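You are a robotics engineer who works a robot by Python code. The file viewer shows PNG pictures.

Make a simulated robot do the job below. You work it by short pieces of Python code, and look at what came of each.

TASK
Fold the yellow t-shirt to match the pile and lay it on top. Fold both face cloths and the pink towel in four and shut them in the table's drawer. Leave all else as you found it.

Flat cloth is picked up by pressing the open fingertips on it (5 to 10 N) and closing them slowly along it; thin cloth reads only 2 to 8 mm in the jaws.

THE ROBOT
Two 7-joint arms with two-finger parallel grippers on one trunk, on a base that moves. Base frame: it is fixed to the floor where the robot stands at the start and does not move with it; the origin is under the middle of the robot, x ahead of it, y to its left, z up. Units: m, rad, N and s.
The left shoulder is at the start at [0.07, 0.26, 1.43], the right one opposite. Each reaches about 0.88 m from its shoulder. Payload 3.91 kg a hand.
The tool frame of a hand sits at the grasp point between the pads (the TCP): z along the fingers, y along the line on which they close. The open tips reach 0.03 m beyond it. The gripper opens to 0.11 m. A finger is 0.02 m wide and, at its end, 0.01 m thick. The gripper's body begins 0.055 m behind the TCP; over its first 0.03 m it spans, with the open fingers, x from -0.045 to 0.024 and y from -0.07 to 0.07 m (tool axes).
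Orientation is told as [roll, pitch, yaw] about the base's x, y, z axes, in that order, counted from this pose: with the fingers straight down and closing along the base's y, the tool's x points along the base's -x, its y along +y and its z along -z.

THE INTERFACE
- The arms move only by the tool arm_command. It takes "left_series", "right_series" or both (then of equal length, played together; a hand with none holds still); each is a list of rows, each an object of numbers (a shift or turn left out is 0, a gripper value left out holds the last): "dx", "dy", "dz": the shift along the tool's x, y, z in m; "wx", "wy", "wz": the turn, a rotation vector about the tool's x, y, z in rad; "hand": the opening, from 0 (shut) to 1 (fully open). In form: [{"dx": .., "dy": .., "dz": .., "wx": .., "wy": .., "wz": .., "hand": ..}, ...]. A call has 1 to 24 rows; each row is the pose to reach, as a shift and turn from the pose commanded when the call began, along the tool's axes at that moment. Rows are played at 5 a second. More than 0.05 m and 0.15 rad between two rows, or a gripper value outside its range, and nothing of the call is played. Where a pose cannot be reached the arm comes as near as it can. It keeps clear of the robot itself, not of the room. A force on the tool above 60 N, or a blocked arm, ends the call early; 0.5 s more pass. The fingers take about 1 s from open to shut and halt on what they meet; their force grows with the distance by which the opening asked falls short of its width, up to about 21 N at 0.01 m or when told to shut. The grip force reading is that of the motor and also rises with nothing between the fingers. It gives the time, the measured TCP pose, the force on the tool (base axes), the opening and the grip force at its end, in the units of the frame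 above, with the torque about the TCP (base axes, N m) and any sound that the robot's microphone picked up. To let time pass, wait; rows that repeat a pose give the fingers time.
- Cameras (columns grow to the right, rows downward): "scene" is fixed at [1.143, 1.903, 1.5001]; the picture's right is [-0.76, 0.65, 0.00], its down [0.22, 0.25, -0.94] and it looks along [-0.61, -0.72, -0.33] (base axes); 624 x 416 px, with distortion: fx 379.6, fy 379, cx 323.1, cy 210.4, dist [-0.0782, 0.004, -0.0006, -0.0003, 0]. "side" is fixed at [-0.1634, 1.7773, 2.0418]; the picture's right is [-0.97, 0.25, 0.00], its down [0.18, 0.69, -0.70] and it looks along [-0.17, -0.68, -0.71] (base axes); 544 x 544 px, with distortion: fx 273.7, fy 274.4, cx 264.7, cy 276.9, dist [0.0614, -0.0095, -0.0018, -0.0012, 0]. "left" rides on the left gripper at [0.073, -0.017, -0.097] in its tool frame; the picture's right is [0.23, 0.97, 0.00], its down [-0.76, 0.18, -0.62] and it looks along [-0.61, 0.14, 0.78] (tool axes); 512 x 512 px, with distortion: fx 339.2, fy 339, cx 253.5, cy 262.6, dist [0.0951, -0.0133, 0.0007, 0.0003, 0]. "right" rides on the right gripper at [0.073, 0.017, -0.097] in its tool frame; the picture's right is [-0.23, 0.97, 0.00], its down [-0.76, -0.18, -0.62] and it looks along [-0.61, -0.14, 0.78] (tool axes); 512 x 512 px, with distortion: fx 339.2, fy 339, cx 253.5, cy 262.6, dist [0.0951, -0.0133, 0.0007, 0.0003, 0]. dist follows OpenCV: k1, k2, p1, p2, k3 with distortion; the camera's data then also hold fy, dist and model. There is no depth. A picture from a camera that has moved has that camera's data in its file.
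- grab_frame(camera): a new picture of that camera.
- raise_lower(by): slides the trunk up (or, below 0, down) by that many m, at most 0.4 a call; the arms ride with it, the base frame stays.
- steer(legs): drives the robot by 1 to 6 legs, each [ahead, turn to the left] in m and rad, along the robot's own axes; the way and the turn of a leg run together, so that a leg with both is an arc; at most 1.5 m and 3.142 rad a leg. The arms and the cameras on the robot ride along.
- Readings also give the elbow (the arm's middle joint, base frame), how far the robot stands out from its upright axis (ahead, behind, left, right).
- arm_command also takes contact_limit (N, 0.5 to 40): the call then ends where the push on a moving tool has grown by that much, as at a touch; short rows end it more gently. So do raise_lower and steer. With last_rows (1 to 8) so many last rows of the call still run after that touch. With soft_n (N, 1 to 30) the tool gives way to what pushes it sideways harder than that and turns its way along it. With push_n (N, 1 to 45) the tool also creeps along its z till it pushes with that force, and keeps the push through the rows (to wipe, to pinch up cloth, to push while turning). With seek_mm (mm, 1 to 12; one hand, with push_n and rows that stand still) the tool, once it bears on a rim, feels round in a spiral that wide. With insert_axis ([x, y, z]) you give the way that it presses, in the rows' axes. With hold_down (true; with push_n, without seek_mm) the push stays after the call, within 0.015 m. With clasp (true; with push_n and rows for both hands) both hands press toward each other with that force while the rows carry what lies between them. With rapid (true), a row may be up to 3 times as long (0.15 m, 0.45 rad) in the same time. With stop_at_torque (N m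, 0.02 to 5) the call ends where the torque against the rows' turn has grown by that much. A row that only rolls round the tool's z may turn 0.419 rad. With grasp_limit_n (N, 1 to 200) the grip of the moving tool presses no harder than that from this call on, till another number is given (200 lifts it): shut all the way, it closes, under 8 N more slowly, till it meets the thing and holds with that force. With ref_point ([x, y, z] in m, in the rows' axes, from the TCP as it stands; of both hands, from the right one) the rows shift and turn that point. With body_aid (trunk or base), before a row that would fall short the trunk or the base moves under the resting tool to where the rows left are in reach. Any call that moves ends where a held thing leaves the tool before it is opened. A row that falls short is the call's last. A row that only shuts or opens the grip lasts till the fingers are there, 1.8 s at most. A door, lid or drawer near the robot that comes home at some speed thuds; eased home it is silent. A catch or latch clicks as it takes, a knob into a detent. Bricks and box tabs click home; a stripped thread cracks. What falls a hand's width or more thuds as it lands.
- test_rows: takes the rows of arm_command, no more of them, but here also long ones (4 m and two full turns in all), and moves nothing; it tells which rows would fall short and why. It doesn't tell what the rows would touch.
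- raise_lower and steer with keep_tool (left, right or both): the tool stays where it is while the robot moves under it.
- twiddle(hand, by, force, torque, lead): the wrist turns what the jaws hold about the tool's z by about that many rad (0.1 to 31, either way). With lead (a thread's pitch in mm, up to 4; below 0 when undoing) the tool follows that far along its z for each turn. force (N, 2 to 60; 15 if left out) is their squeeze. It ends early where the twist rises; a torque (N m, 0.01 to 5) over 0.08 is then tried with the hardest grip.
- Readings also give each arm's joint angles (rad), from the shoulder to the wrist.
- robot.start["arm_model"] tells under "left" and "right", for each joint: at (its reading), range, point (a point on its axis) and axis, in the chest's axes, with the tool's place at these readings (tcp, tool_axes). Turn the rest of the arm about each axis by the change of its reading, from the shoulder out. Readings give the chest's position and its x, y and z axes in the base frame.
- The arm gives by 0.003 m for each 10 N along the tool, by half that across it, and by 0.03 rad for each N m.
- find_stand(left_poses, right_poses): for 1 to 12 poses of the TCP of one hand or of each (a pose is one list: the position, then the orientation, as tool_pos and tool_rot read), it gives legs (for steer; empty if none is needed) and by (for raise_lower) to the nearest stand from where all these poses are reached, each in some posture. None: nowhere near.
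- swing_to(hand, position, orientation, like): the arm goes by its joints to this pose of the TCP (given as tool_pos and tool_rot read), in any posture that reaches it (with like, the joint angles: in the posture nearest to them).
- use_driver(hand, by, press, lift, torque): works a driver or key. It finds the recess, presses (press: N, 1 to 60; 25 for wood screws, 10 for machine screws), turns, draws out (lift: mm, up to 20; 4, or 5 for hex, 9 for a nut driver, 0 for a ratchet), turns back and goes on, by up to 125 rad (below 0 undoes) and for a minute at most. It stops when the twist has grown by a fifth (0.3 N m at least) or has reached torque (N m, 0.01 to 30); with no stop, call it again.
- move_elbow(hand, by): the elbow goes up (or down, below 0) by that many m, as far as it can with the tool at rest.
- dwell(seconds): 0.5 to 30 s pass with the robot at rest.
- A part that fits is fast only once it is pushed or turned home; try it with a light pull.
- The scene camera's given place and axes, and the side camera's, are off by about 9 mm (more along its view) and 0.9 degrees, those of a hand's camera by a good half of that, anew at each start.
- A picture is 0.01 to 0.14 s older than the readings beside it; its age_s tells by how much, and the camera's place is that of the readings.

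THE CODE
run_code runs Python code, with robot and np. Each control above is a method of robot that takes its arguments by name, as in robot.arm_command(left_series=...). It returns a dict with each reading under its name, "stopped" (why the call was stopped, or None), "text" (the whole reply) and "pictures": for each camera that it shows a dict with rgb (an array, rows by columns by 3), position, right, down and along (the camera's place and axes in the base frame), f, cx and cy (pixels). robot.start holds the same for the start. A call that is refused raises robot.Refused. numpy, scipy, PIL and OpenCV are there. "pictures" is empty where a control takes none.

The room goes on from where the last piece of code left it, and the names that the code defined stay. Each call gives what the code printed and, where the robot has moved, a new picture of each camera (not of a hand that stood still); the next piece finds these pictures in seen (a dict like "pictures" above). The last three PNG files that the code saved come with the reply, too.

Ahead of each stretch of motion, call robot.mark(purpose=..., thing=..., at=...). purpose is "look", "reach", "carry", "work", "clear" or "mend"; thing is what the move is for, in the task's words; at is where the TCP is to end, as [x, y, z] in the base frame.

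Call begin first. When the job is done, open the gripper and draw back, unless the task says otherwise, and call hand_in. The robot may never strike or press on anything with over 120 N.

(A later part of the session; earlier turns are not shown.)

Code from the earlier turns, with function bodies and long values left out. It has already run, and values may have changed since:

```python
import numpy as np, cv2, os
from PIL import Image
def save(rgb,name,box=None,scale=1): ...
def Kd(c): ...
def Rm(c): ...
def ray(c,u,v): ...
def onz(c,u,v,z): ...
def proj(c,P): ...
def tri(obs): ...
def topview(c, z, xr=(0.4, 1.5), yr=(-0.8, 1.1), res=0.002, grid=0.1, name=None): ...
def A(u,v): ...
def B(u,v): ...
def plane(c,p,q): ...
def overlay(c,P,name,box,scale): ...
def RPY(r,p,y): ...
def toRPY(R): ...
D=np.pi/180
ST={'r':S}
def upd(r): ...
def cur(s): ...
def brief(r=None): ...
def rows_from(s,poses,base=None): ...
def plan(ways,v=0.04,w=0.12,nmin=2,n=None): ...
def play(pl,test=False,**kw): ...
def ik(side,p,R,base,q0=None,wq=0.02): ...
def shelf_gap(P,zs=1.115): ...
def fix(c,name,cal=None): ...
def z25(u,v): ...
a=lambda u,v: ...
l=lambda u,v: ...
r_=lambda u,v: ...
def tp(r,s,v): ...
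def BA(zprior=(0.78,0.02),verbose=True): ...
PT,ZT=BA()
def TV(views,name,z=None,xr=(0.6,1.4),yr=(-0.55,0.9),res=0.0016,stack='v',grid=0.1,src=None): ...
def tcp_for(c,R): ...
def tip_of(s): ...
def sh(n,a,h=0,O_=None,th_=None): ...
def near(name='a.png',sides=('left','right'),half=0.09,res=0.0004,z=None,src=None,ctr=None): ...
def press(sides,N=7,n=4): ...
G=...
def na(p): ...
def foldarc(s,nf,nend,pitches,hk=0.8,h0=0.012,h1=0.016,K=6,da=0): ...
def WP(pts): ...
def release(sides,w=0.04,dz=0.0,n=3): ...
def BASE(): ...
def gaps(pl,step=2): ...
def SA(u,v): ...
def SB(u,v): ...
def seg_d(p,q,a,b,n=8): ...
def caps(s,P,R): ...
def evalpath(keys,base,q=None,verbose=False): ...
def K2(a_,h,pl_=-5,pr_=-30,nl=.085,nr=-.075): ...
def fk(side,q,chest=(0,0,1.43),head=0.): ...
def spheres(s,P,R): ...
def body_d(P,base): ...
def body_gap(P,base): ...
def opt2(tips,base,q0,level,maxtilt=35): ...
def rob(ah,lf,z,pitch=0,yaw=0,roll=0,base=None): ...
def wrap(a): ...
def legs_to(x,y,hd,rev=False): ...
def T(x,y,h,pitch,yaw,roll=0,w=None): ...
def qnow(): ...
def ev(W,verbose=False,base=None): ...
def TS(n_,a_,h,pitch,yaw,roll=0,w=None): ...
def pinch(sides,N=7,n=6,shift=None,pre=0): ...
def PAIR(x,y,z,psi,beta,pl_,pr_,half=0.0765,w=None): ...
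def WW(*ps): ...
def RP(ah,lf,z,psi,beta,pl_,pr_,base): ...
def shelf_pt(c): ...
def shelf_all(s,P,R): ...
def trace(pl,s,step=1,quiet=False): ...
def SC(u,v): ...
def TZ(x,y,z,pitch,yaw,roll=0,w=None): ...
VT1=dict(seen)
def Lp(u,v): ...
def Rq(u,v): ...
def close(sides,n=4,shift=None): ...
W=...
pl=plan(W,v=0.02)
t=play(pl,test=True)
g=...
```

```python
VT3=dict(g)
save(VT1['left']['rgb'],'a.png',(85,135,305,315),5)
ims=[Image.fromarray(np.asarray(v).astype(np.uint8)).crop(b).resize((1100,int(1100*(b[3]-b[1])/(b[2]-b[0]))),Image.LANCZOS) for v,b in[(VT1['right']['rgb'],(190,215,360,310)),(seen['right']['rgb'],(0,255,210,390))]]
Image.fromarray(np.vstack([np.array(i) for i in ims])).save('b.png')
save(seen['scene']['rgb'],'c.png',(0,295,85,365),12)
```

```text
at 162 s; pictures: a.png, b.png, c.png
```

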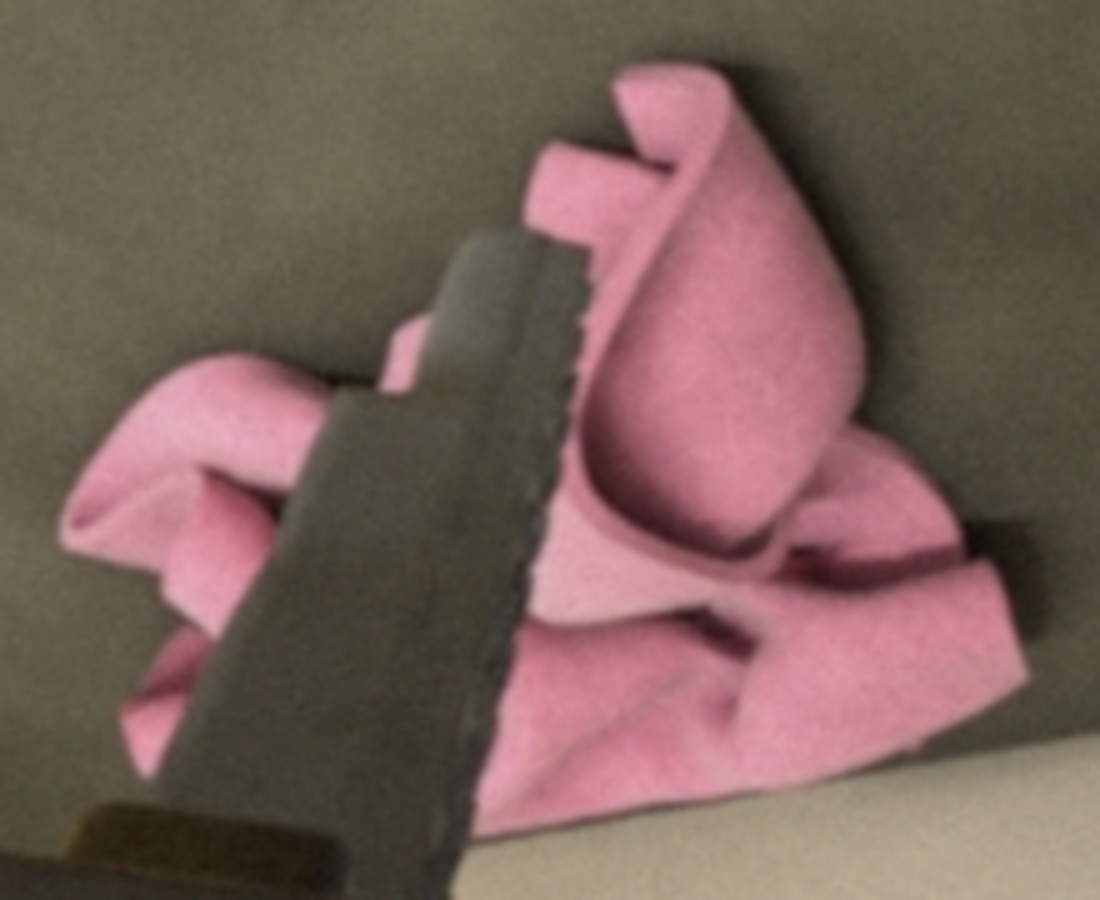

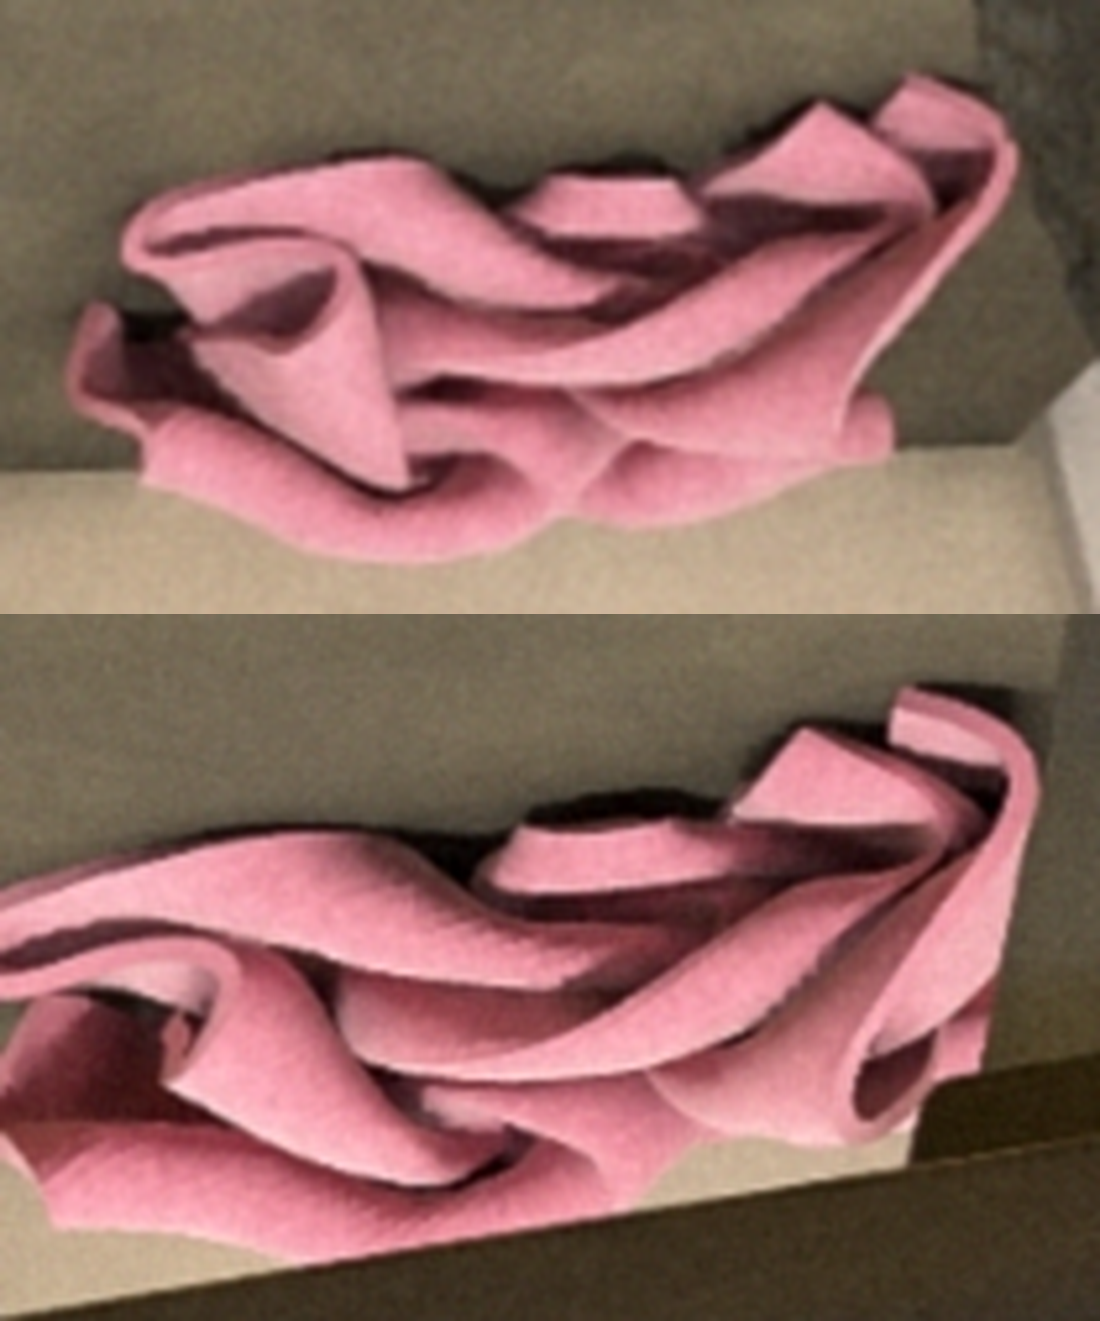

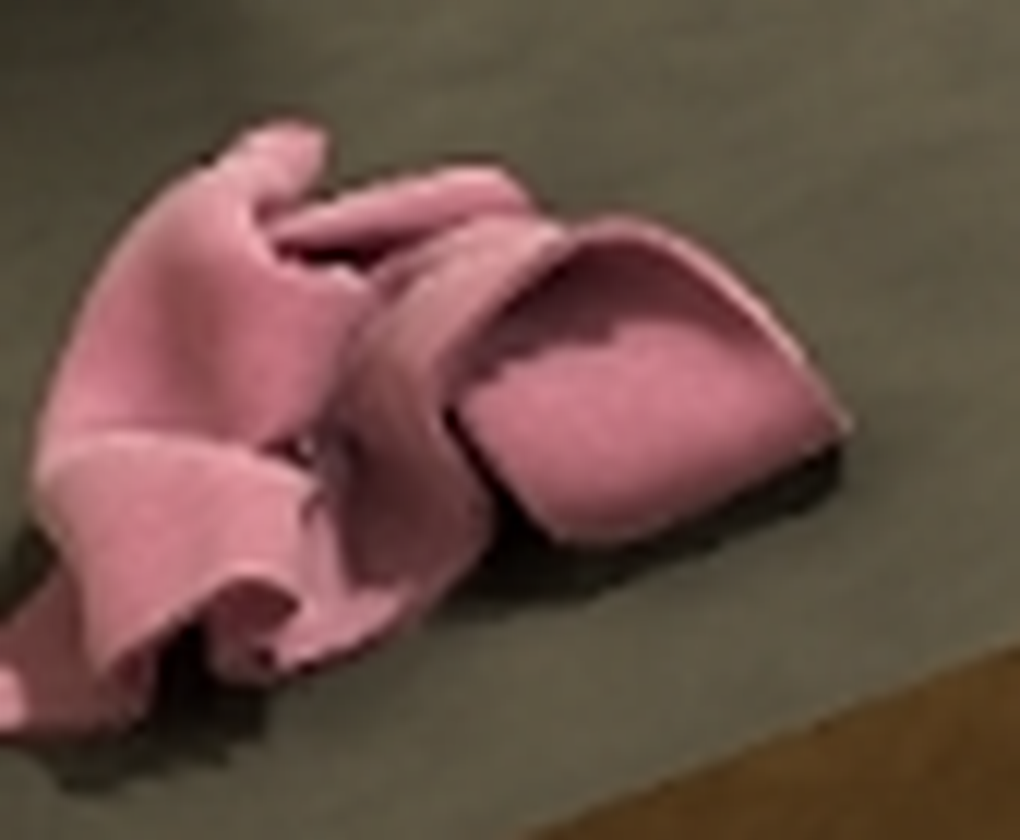

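```python
pR,RR=cur('right')
W={'left':[TZ(1.02,.82,.95,-32,-55,w=.08),TZ(1.15,.69,.985,-12,-15,w=.11)],'right':[TZ(.915,.70,.94,-28,20,0),TZ(.82,.47,.98,-25,20,w=.06)]}
print(ev(W));pl=plan(W);print(trace(pl,'right',1,True),trace(pl,'left',1,True));t=play(pl,test=True)
if 'every row' in t['text']:
    robot.mark(purpose='clear',thing='yellow t-shirt',at=list(W['right'][-1][0]))
    release(['right'],0.04,-0.006)
    robot.mark(purpose='reach',thing='pink towel',at=[1.14,0.71,0.85])
    play(plan(W));brief();g=G();VT4=dict(g)
    save(g['scene']['rgb'],'a.png',(80,240,220,340),7);save(g['left']['rgb'],'b.png',(60,0,460,330),3)
```

```text
{'err': 0.0, 'arms': 0.067, 'body': 0.02, 'shelf': 0.182, 'q6': -1.689, 'q4': 0.711}
0.174 0.129
every row is in reach
t 169.9 stopped None base [0.4947, 0.5773, 0.061] chest z 1.4292
  left [1.1511 0.6902 1.017 ] [ -0.1 -12.1 -15.2] F [0.3, -0.2, -0.2] w 0.108 g 0.1 elb [0.909, 0.844, 1.303]
  right [0.814  0.4691 1.0104] [ -0.1 -25.3  20.2] F [-0.4, 0.6, 0.3] w 0.059 g 0.0 elb [0.586, 0.192, 1.072]
at 170 s; pictures: scene, right, left, side, a.png, b.png
```

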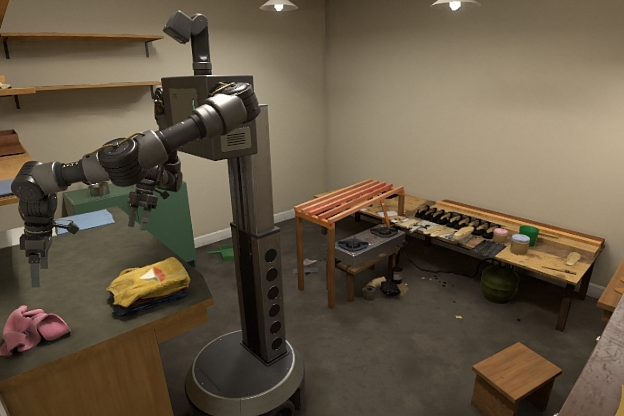

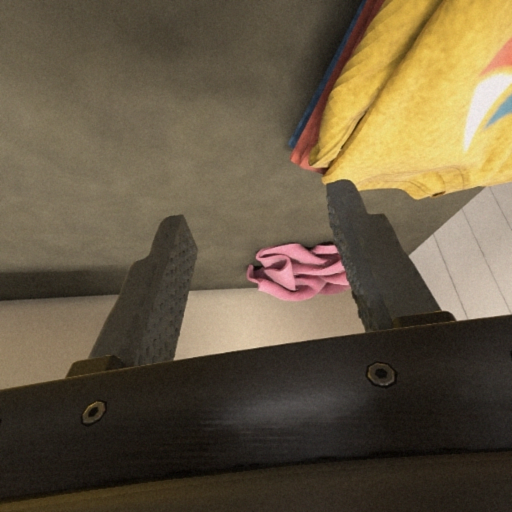

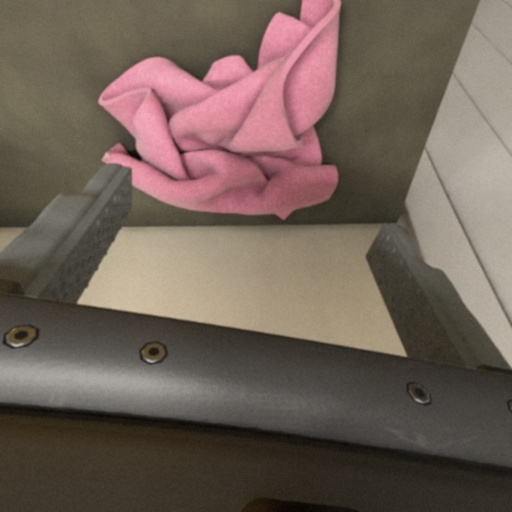

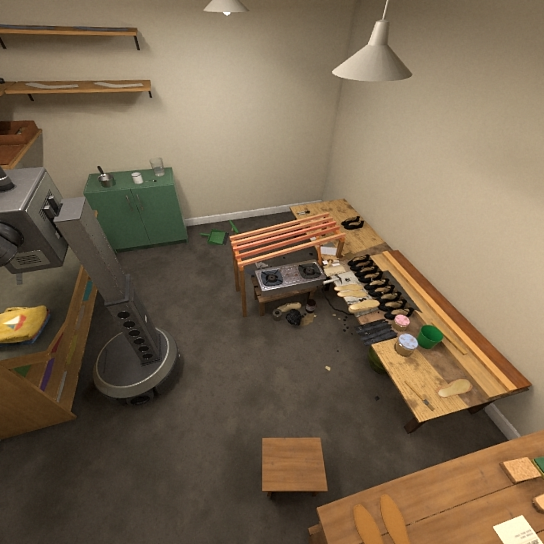

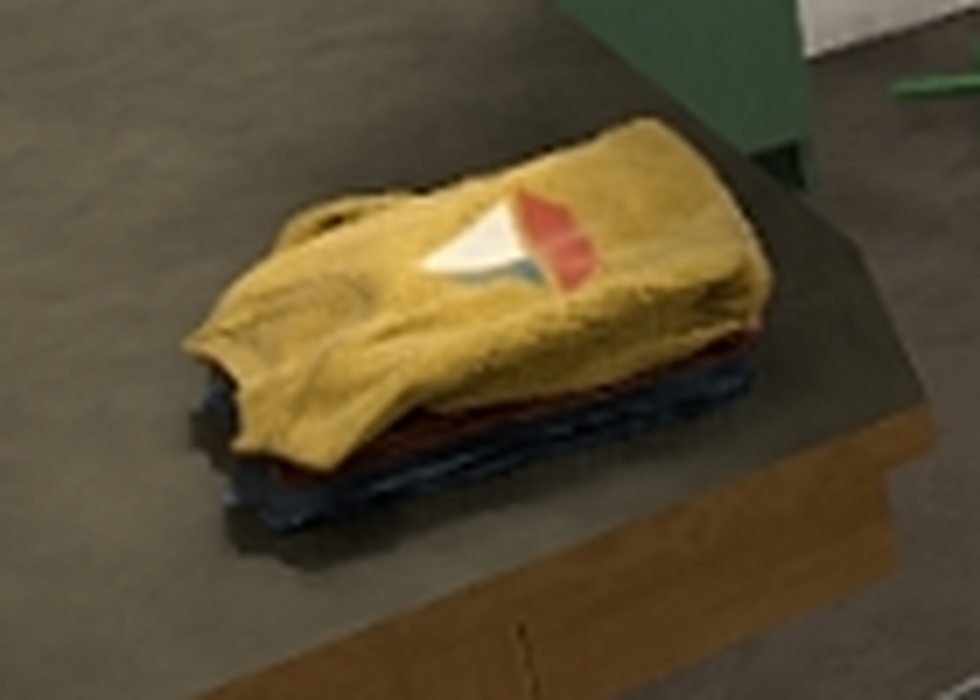

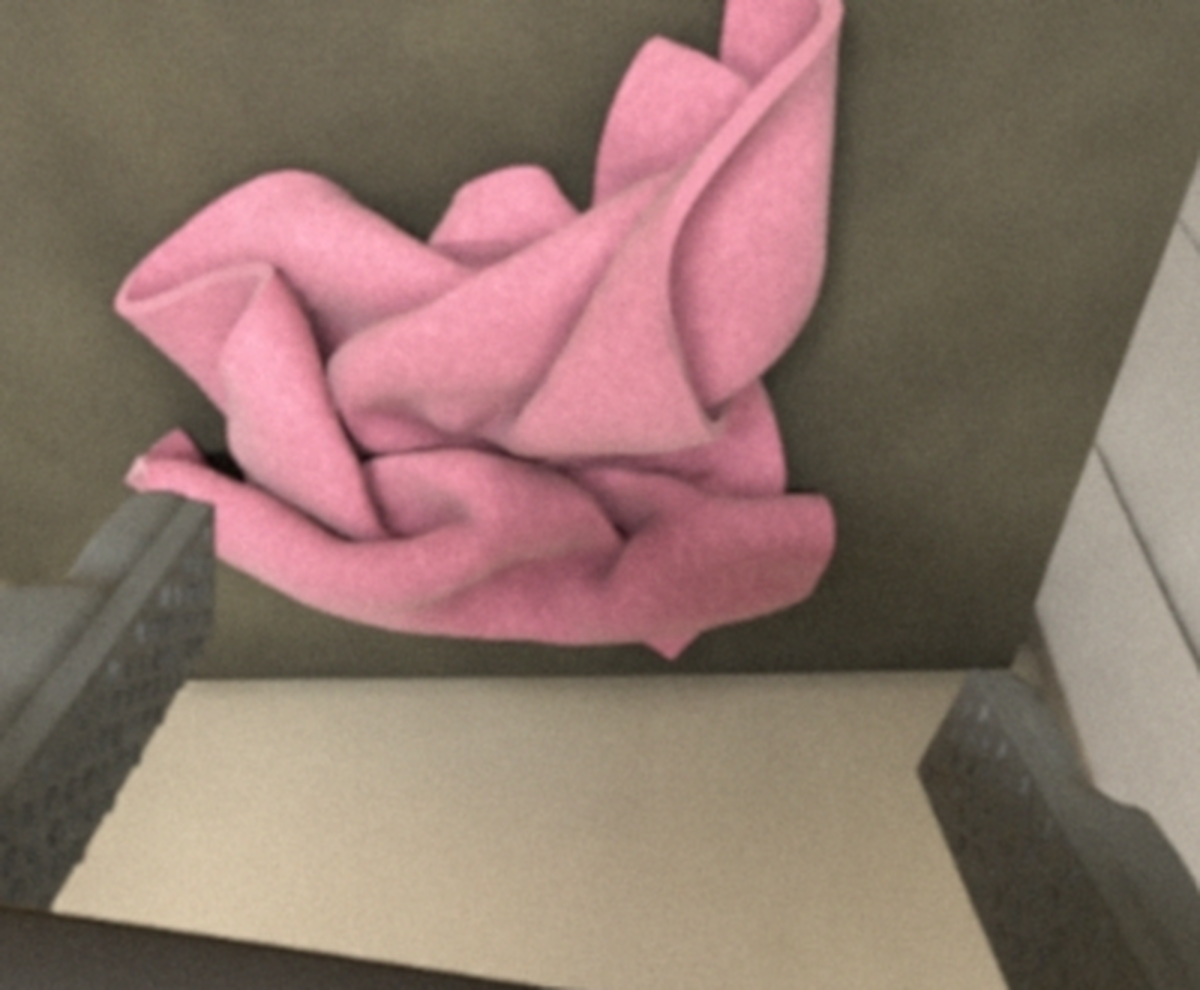

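```python
brief(); print(qnow())
c4=fix(VT4['left'],'left');c1l=fix(VT1['left'],'left');c1r=fix(VT1['right'],'right');c3r=fix(VT3['right'],'right');cs=fix(VT4['scene'],'scene')
def P4(u,v): return (c4,60+u/3-.33,v/3-.33)
def P1L(u,v): return (c1l,85+u/5-.4,135+v/5-.4)
def P1R(u,v): return (c1r,190+u/6.47-.42,215+v/6.47-.42)
def P3R(u,v): return (c3r,u/5.238-.4,255+(v-614)/5.238-.4)
def PS(u,v): return (cs,u/12-.46,295+v/12-.46)
for nme,ob in {'near tip':[P1L(612,78),P1R(912,72),P3R(902,688)],'near curl':[P1L(725,78),P1R(1015,145),P3R(1035,770),PS(850,428)],
  'second tip':[P4(660,36),P1L(555,142),P1R(820,100),P3R(805,728)],'loop top':[P4(715,432),P1L(770,570),P3R(850,1138),PS(620,218)],
  'far left':[P4(830,505),P1L(990,562)],'far left2':[P4(815,590),P1L(1028,678),PS(100,675)],'far tip':[P4(672,660),P1L(920,748)],
  'right fold':[P4(117,303),P1L(62,538),P1R(125,255)],'right tip':[P4(127,478),P1L(120,712),P1R(68,385)],'right tip2':[P4(180,430),P1L(188,628),P1R(100,303)]}.items():
    p,e=tri(ob);print(nme,p.round(3),e)
topview(c4,0.825,xr=(1.08,1.36),yr=(0.5,0.8),res=0.0004,grid=0.02,name='a.png')
TV(['scene','side'],'b.png',z=0.865,xr=(0.68,1.05),yr=(0.48,0.85),res=0.0008,stack='h',grid=0.05,src=VT4)
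```

```text
t 169.9 stopped None base [0.4947, 0.5773, 0.061] chest z 1.4292
  left [1.1511 0.6902 1.017 ] [ -0.1 -12.1 -15.2] F [0.3, -0.2, -0.2] w 0.108 g 0.1 elb [0.909, 0.844, 1.303]
  right [0.814  0.4691 1.0104] [ -0.1 -25.3  20.2] F [-0.4, 0.6, 0.3] w 0.059 g 0.0 elb [0.586, 0.192, 1.072]
{'left': [1.208, 0.035, -1.257, 0.73, -1.248, -0.51, 1.752], 'right': [-0.068, 0.4, -0.787, 2.393, -0.129, -1.681, 0.717]}
near tip [1.123 0.713 0.802] [0.0028, 0.0018, 0.0011]
near curl [1.124 0.735 0.817] [0.001, 0.0006, 0.0013, 0.0016]
second tip [1.134 0.696 0.802] [0.0012, 0.0012, 0.0014, 0.0005]
loop top [1.173 0.711 0.877] [0.0145, 0.0157, 0.0152, 0.0165]
far left [1.243 0.749 0.827] [0.0024, 0.0024]
far left2 [1.281 0.748 0.826] [0.0029, 0.0024, 0.0018]
far tip [1.331 0.704 0.803] [0.0008, 0.0008]
right fold [1.189 0.545 0.812] [0.0007, 0.0007, 0.0008]
right tip [1.234 0.533 0.825] [0.0021, 0.0021, 0.0026]
right tip2 [1.234 0.543 0.801] [0.0009, 0.001, 0.0008]
at 170 s; pictures: a.png, b.png
```

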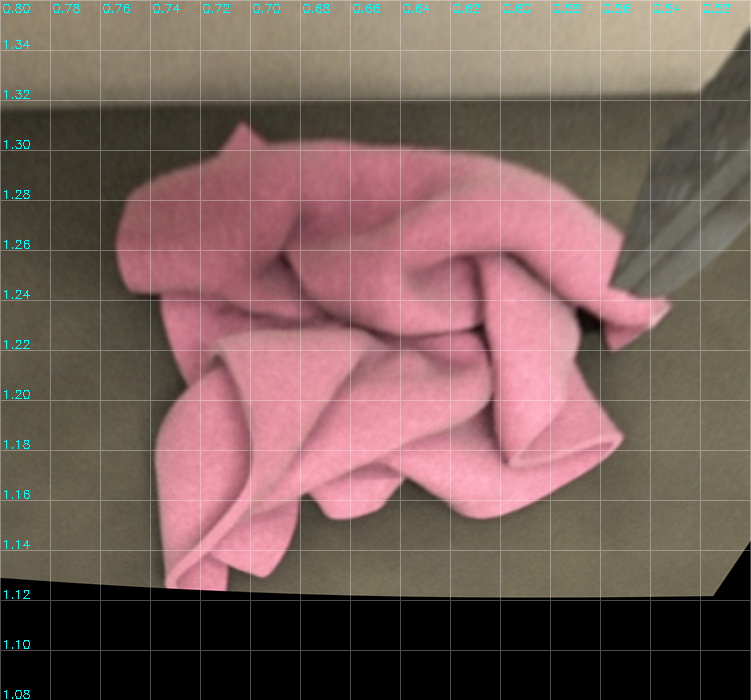

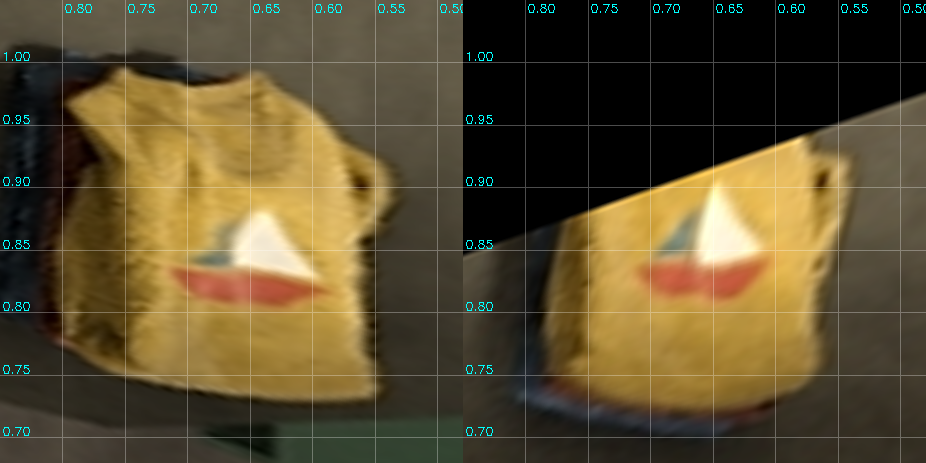

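```python
W={'left':[TZ(1.125,.722,.89,-26,-5,w=.06),TZ(1.118,.727,.845,-30,-3,w=.045)]}
print(ev(W),ev({'left':[TZ(1.125,.727,.803,-30,-3)]}));pl=plan(W,v=0.03);print(trace(pl,'left',1,True));t=play(pl,test=True)
if 'every row' in t['text']:
    robot.mark(purpose='reach',thing='pink towel',at=[1.12,0.727,0.833])
    play(pl);brief();g=G('left');save(g['left']['rgb'],'b.png',(100,40,400,330),3.3);near(sides=('left',),src=g,half=0.06,res=0.0002,z=ZT+.005)
```

```text
{'err': 0.0, 'arms': 9.0, 'body': 0.074, 'shelf': 0.217, 'q6': -0.726, 'q4': 1.076} {'err': 0.0, 'arms': 9.0, 'body': 0.061, 'shelf': 0.254, 'q6': -0.585, 'q4': 0.844}
0.139
every row is in reach
t 172.0 stopped None base [0.4947, 0.5773, 0.061] chest z 1.4292
  left [1.1103 0.7259 0.8748] [  0.2 -29.9  -2.9] F [0.5, -1.6, -0.9] w 0.0453 g 0.1 elb [0.838, 0.92, 1.195]
  right [0.8142 0.4677 1.0101] [ -0.1 -25.3  20.2] F [-0.3, 0.6, 0.2] w 0.059 g 0.0 elb [0.586, 0.192, 1.072]
at 172 s; pictures: scene, left, side, b.png, a.png
```

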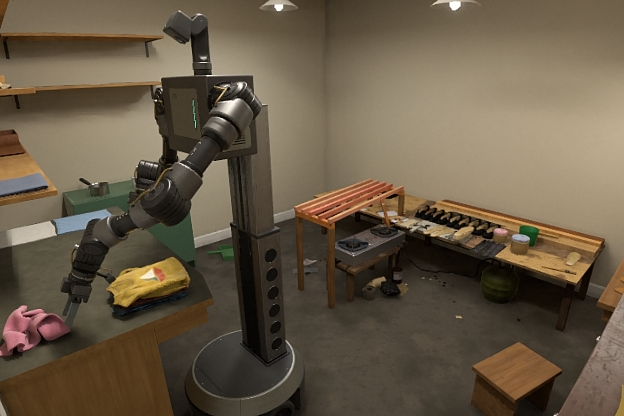

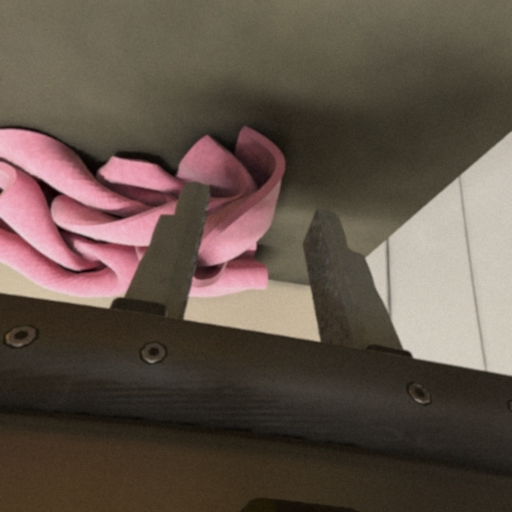

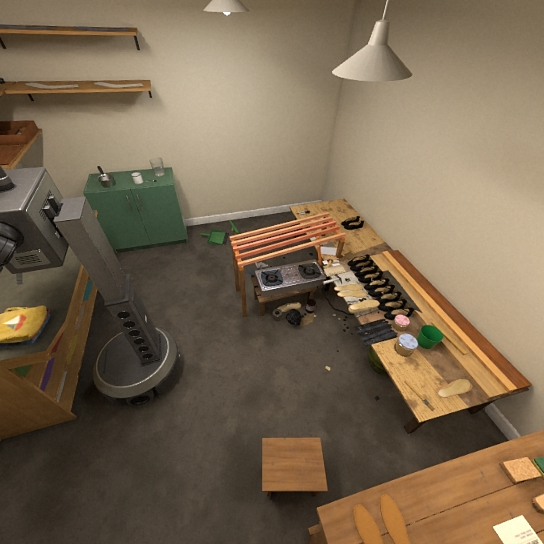

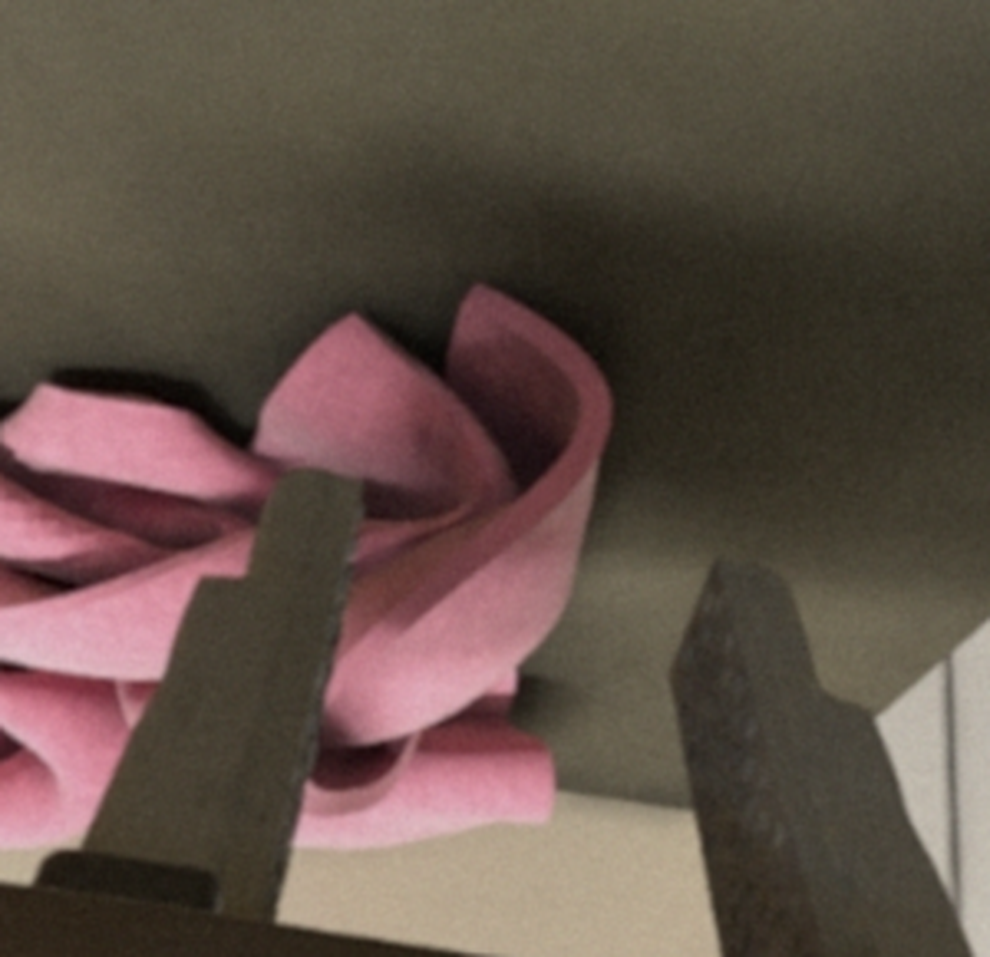

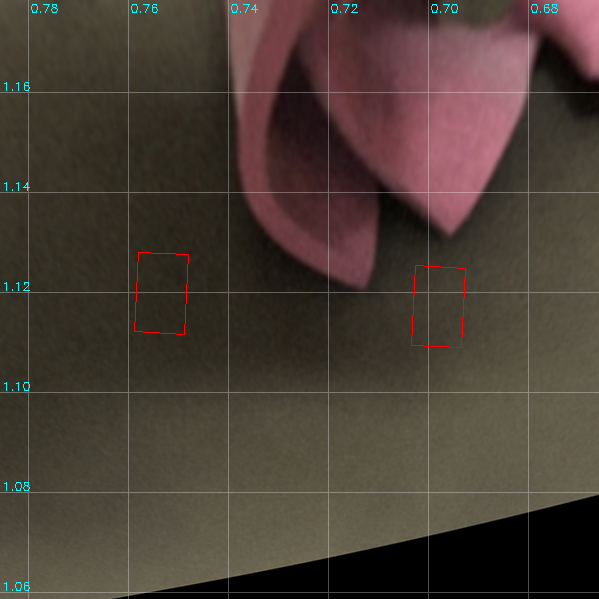

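```python
play(plan({'left':[TZ(1.121,.731,.822,-26,-3,w=.036),TZ(1.126,.731,.8065,-24,-3,w=.036)]},v=0.015))
press(['left'],N=4,n=3)
pinch(['left'],N=4,n=5,shift={'left':[0,-0.004,0]});brief()
g=G('left');save(g['left']['rgb'],'b.png',(100,40,400,330),3.3)
```

```text
press: None [('left', array([1.1274, 0.7307, 0.8038]), [0.4, -0.8, 1.1])]
pinch: None [('left', array([1.1286, 0.7275, 0.8029]), [-0.5, 0.0, 3.2], 0.0033, 21.5)]
t 177.0 stopped None base [0.4947, 0.5773, 0.061] chest z 1.4292
  left [1.1235 0.7276 0.8335] [  0.4 -24.4  -3.1] F [-0.5, 0.0, 3.2] w 0.0033 g 21.5 elb [0.845, 0.862, 1.191]
  right [0.8136 0.4675 1.0101] [ -0.1 -25.3  20.2] F [-0.3, 0.5, 0.5] w 0.059 g 0.0 elb [0.586, 0.192, 1.072]
at 177 s; pictures: scene, left, side, b.png
```

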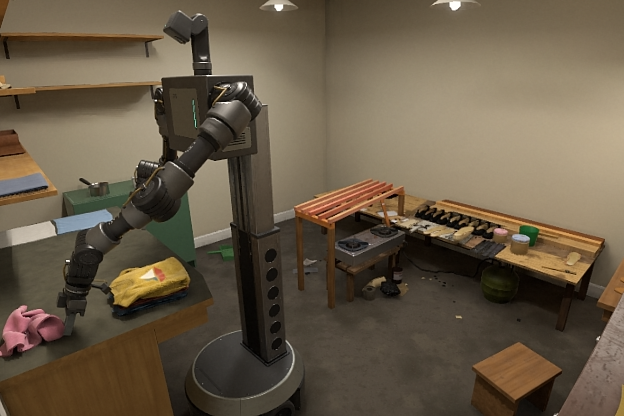

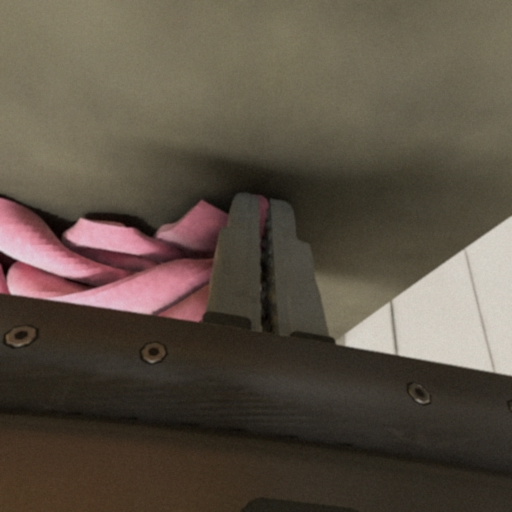

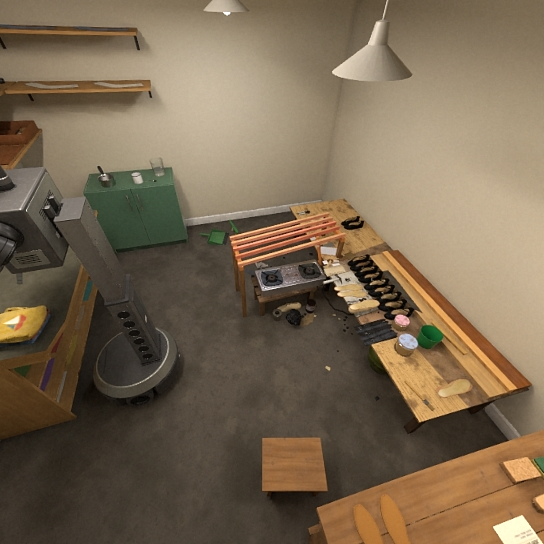

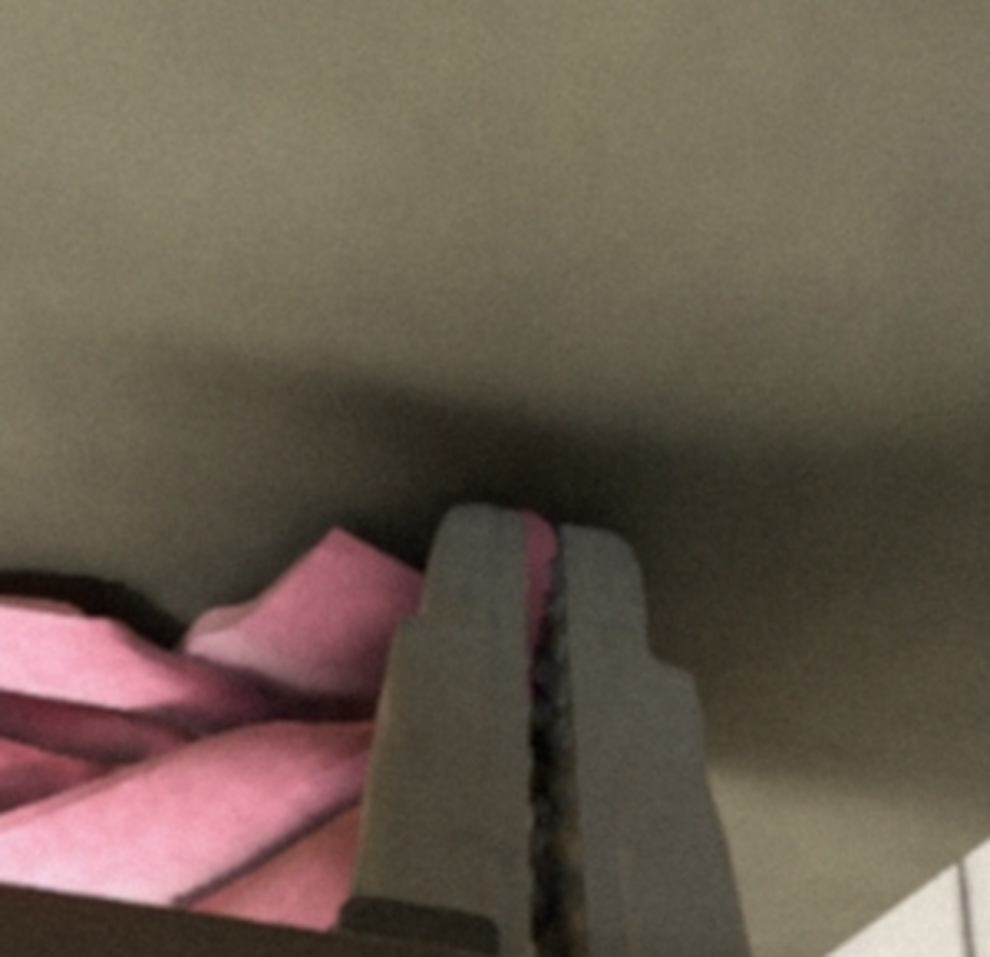

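```python
def shut(pl): return {s:[(p,R,0.0) for p,R,h in P] for s,P in pl.items()}
W={'left':[TZ(1.135,.722,.90,-30,-3),TZ(1.15,.715,1.15,-46,-3),TZ(1.15,.715,1.41,-64,-3)]}
print(ev(W,True));pl=shut(plan(W,v=0.035));print(len(pl['left']),trace(pl,'left',1,True));t=play(pl,test=True)
if 'every row' in t['text']:
    robot.mark(purpose='carry',thing='pink towel',at=list(W['left'][-1][0]))
    play(pl);brief();g=G('scene','right','left');save(g['scene']['rgb'],'a.png',(0,80,170,360),3.8)
```

```text
left [1.127 0.722 0.93 ] 0.0 [ 0.94  0.27 -1.37  1.16 -0.71 -0.79  1.83] [0.85 0.93 1.22]
   left [1.134 0.716 1.177] 0.0 [ 1.26  0.35 -1.24  1.69 -1.36 -0.98  2.49] [0.89 0.96 1.33]
   left [1.127 0.716 1.43 ] 0.0 [ 1.95  0.36 -1.54  1.91 -1.45 -0.72  2.97] [0.88 0.96 1.56]
{'err': 0.0, 'arms': 9.0, 'body': 0.079, 'shelf': 0.214, 'q6': -0.982, 'q4': 1.161}
21 0.145
every row is in reach
t 181.9 stopped None base [0.4947, 0.5773, 0.061] chest z 1.4294
  left [1.1285 0.7189 1.4285] [ -0.4 -63.7  -2.5] F [0.7, -3.6, -3.4] w 0.0033 g 20.5 elb [0.866, 0.962, 1.602]
  right [0.8142 0.4675 1.0099] [ -0.1 -25.3  20.2] F [0.0, 0.6, 0.5] w 0.059 g 0.0 elb [0.586, 0.192, 1.072]
at 183 s; pictures: scene, left, side, a.png
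```

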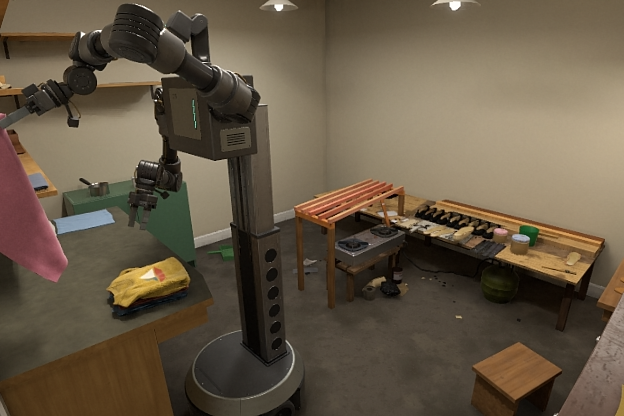

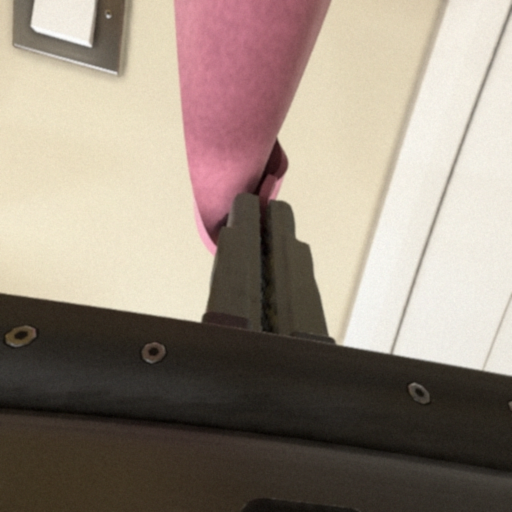

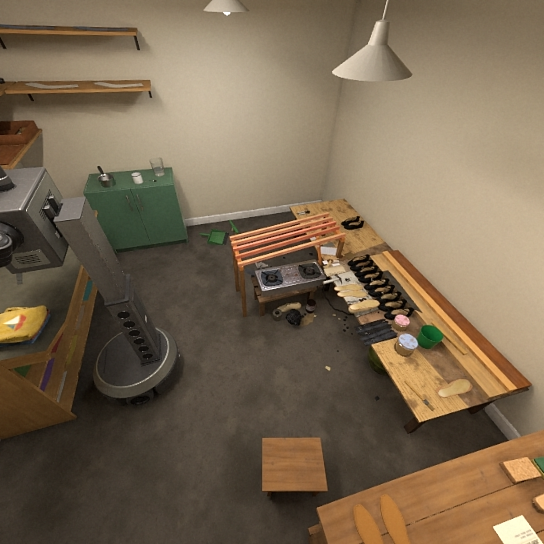

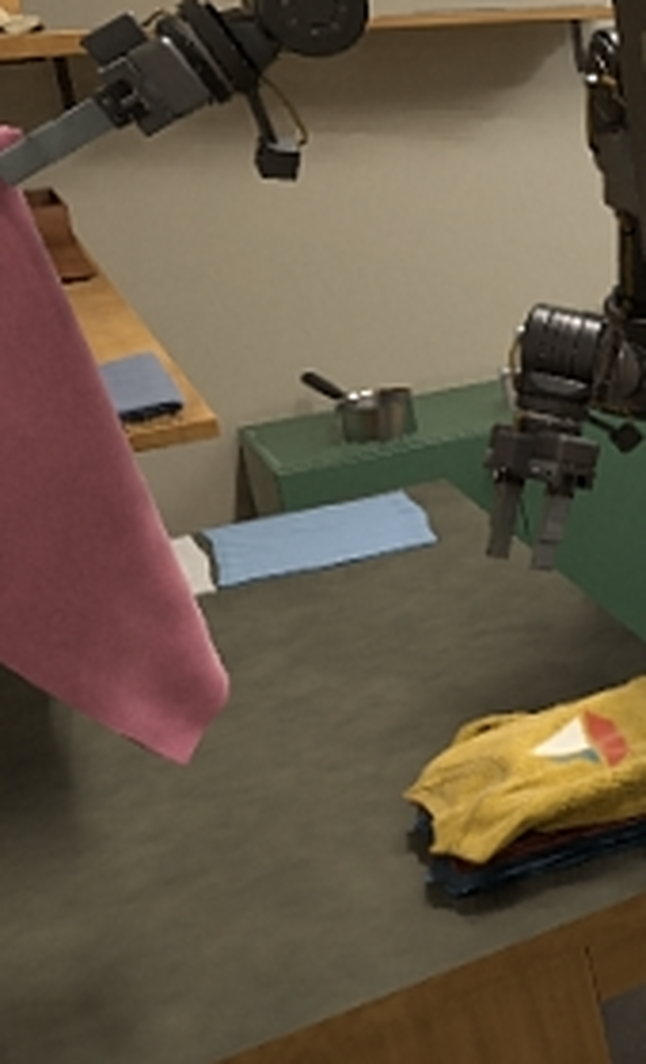

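```python
brief();print(qnow())
g=G('scene','right','left');cs=fix(g['scene'],'scene')
for uv in[(188,765),(229,690),(0,662)]:
    o,r=ray(cs,uv[0]/3.8-.37,80+uv[1]/3.8-.37);print(uv,[(o+r*(y-o[1])/r[1]).round(3) for y in(0.65,0.715,0.78)])
save(g['right']['rgb'],'a.png',None,1.6)
```

```text
t 181.9 stopped None base [0.4947, 0.5773, 0.061] chest z 1.4294
  left [1.1285 0.7189 1.4285] [ -0.4 -63.7  -2.5] F [0.7, -3.6, -3.4] w 0.0033 g 20.5 elb [0.866, 0.962, 1.602]
  right [0.8142 0.4675 1.0099] [ -0.1 -25.3  20.2] F [0.0, 0.6, 0.5] w 0.059 g 0.0 elb [0.586, 0.192, 1.072]
{'left': [2.079, 0.358, -1.745, 1.93, -1.279, -0.658, 3.014], 'right': [-0.07, 0.401, -0.787, 2.391, -0.129, -1.679, 0.717]}
(188, 765) [array([1.139, 0.65 , 0.95 ]), array([1.139, 0.715, 0.979]), array([1.139, 0.78 , 1.007])]
(229, 690) [array([1.098, 0.65 , 1.003]), array([1.1  , 0.715, 1.028]), array([1.102, 0.78 , 1.054])]
(0, 662) [array([1.235, 0.65 , 1.069]), array([1.231, 0.715, 1.092]), array([1.226, 0.78 , 1.114])]
at 186 s; pictures: a.png
```

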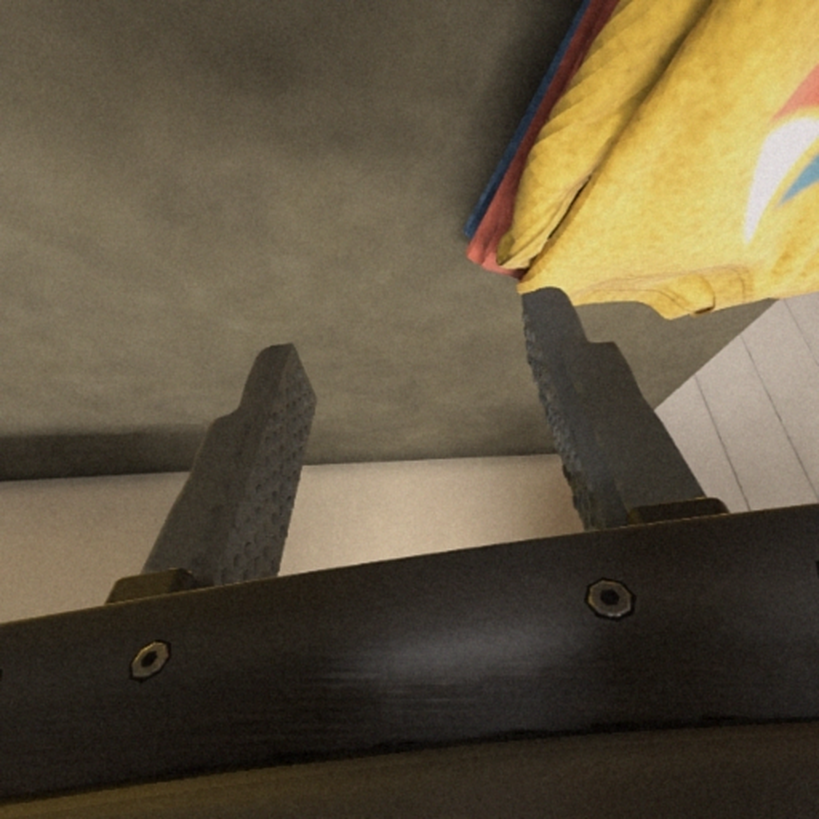

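```python
p,R=rob(0.45,0.10,1.36,-65,-25)
q,e,ea,J=ik('left',p,R,BASE(),[0.6,0.3,-0.6,2.1,0,-1.3,0.4]);print(p,q.round(2),e,J[3].round(2),body_gap(J,BASE()))
q0=np.array(qnow()['left']);b=BASE()
for f in np.linspace(0,1,7):
    J,Rt=fk('left',q0+(q-q0)*f,(b[0],b[1],b[3]),b[2]);print(round(f,2),J[-1].round(2),(toRPY(Rt)/D).round(0),J[3].round(2))
qL_hold=q
pl=plan({'left':[(p,R,None)]});play(pl,test=True);trace(pl,'left',3)
```

```text
[0.93996682 0.70184699 1.36      ] [ 0.54 -0.3  -0.27  2.49  0.01 -1.99 -0.13] 0.04259626891610967 [0.77 0.73 1.14] -0.0057072894375658
0.0 [1.13 0.72 1.43] [ -0. -64.  -2.] [0.87 0.96 1.6 ]
0.17 [1.07 0.56 1.41] [ 20. -70. -49.] [0.91 0.92 1.52]
0.33 [1.   0.48 1.44] [  62.  -78. -103.] [0.93 0.89 1.44]
0.5 [0.97 0.48 1.5 ] [ 116.  -78. -155.] [0.92 0.85 1.35]
0.67 [0.98 0.53 1.51] [ 129.  -82. -158.] [0.89 0.81 1.26]
0.83 [0.99 0.62 1.46] [ 22. -82. -42.] [0.84 0.77 1.19]
1.0 [0.98 0.69 1.36] [ -0. -64. -22.] [0.77 0.73 1.14]
left hand would fall short: row 2, 3, 4, 5, 6, 7 (row 2: joint 5, 7 at its end (1 is at the shoulder); short by 0.029 m and 0.035 rad; the last pose is in reach with the trunk moved by -0.15 m; with body_aid the robot looks for a place from which the rows are in reach)
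   left [1.112 0.717 1.423] 0.003 [ 1.94  0.39 -1.53  1.98 -1.45 -0.72  2.98] [0.88  0.975 1.56 ] gap 0.277
   left [1.018 0.709 1.388] 0.014 [ 2.55  0.22 -2.55  2.38 -0.35 -0.82  2.98] [0.775 0.919 1.725] gap 0.269
   left [0.94  0.702 1.36 ] 0.041 [ 2.54  0.15 -2.55  2.49 -0.28 -0.91  2.98] [0.781 0.891 1.727] gap 0.236
   left [0.94  0.702 1.36 ] 0.041 [ 2.54  0.15 -2.55  2.49 -0.28 -0.91  2.98] [0.781 0.891 1.727] gap 0.236
at 189 s; pictures: scene, side
```

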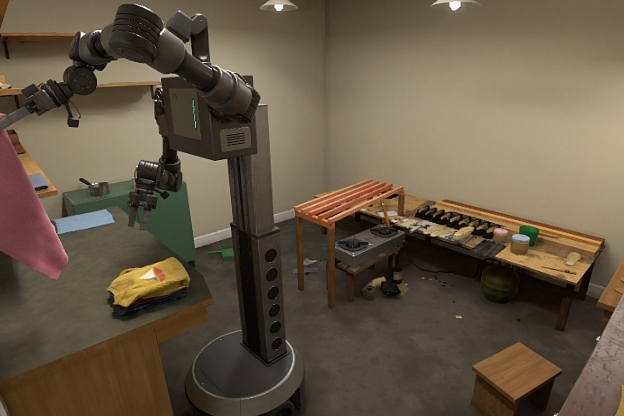

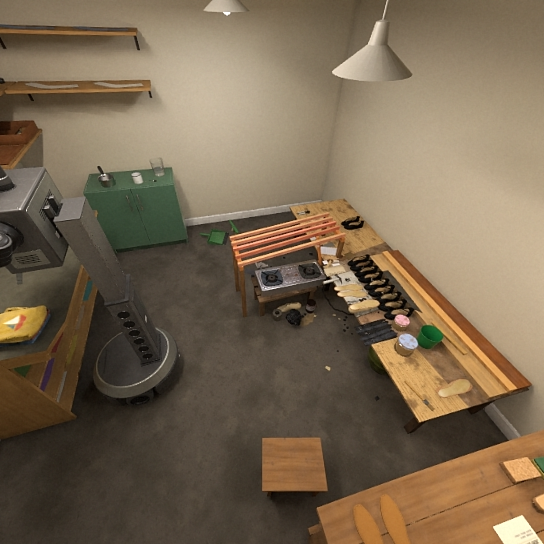

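```python
upd(robot.steer(legs=[[0.0,float(79.5*D-BASE()[2])]]));brief();print(qnow())
for ah,lf,z,pt,yw in[(0.52,0.10,1.22,-55,-25),(0.52,0.10,1.22,-55,-40),(0.50,0.10,1.18,-50,-35),(0.55,0.10,1.2,-50,-30)]:
    p,R=rob(ah,lf,z,pt,yw);pl=shut(plan({'left':[(p,R,None)]},v=0.03));print(ah,lf,z,pt,yw);play(pl,test=True);trace(pl,'left',20)
```

```text
t 193.6 stopped None base [0.4988, 0.5764, 1.363] chest z 1.4294
  left [0.5251 1.2219 1.4293] [ -0.5 -63.7  72.1] F [3.7, 0.0, -3.1] w 0.0029 g 21.0 elb [0.22, 1.032, 1.604]
  right [0.6838 0.8527 1.0097] [ -0.1 -25.3  94.9] F [-0.6, -0.1, 0.6] w 0.059 g 0.0 elb [0.889, 0.561, 1.072]
{'left': [2.084, 0.36, -1.749, 1.93, -1.272, -0.654, 3.012], 'right': [-0.068, 0.4, -0.787, 2.389, -0.133, -1.679, 0.719]}
0.52 0.1 1.22 -55 -25
every row is in reach
   left [0.524 1.216 1.419] 0.0 [ 1.96  0.38 -1.59  1.95 -1.4  -0.71  2.98] [0.217 1.048 1.568] gap 0.787
   left [0.507 1.104 1.22 ] 0.0 [ 1.56  0.52 -1.67  2.32 -1.17 -1.01  2.74] [0.171 1.066 1.422] gap 0.722
0.52 0.1 1.22 -55 -40
every row is in reach
   left [0.524 1.216 1.419] 0.0 [ 2.04  0.38 -1.71  1.96 -1.28 -0.68  2.98] [0.214 1.039 1.589] gap 0.787
   left [0.507 1.104 1.22 ] 0.0 [ 1.49  0.73 -1.67  2.27 -0.64 -0.76  2.01] [0.096 1.039 1.402] gap 0.735
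0.5 0.1 1.18 -50 -35
every row is in reach
   left [0.524 1.216 1.418] 0.0 [ 2.    0.38 -1.64  1.96 -1.35 -0.69  2.98] [0.215 1.044 1.577] gap 0.787
   left [0.503 1.084 1.18 ] 0.0 [ 1.43  0.65 -1.66  2.29 -0.85 -0.89  2.23] [0.124 1.049 1.382] gap 0.717
0.55 0.1 1.2 -50 -30
every row is in reach
   left [0.524 1.217 1.418] 0.0 [ 2.02  0.38 -1.68  1.95 -1.32 -0.68  2.98] [0.216 1.042 1.583] gap 0.787
   left [0.513 1.133 1.2  ] 0.0 [ 1.57  0.59 -1.75  2.16 -0.82 -0.81  2.33] [0.144 1.059 1.424] gap 0.741
at 195 s; pictures: scene, right, left, side
```

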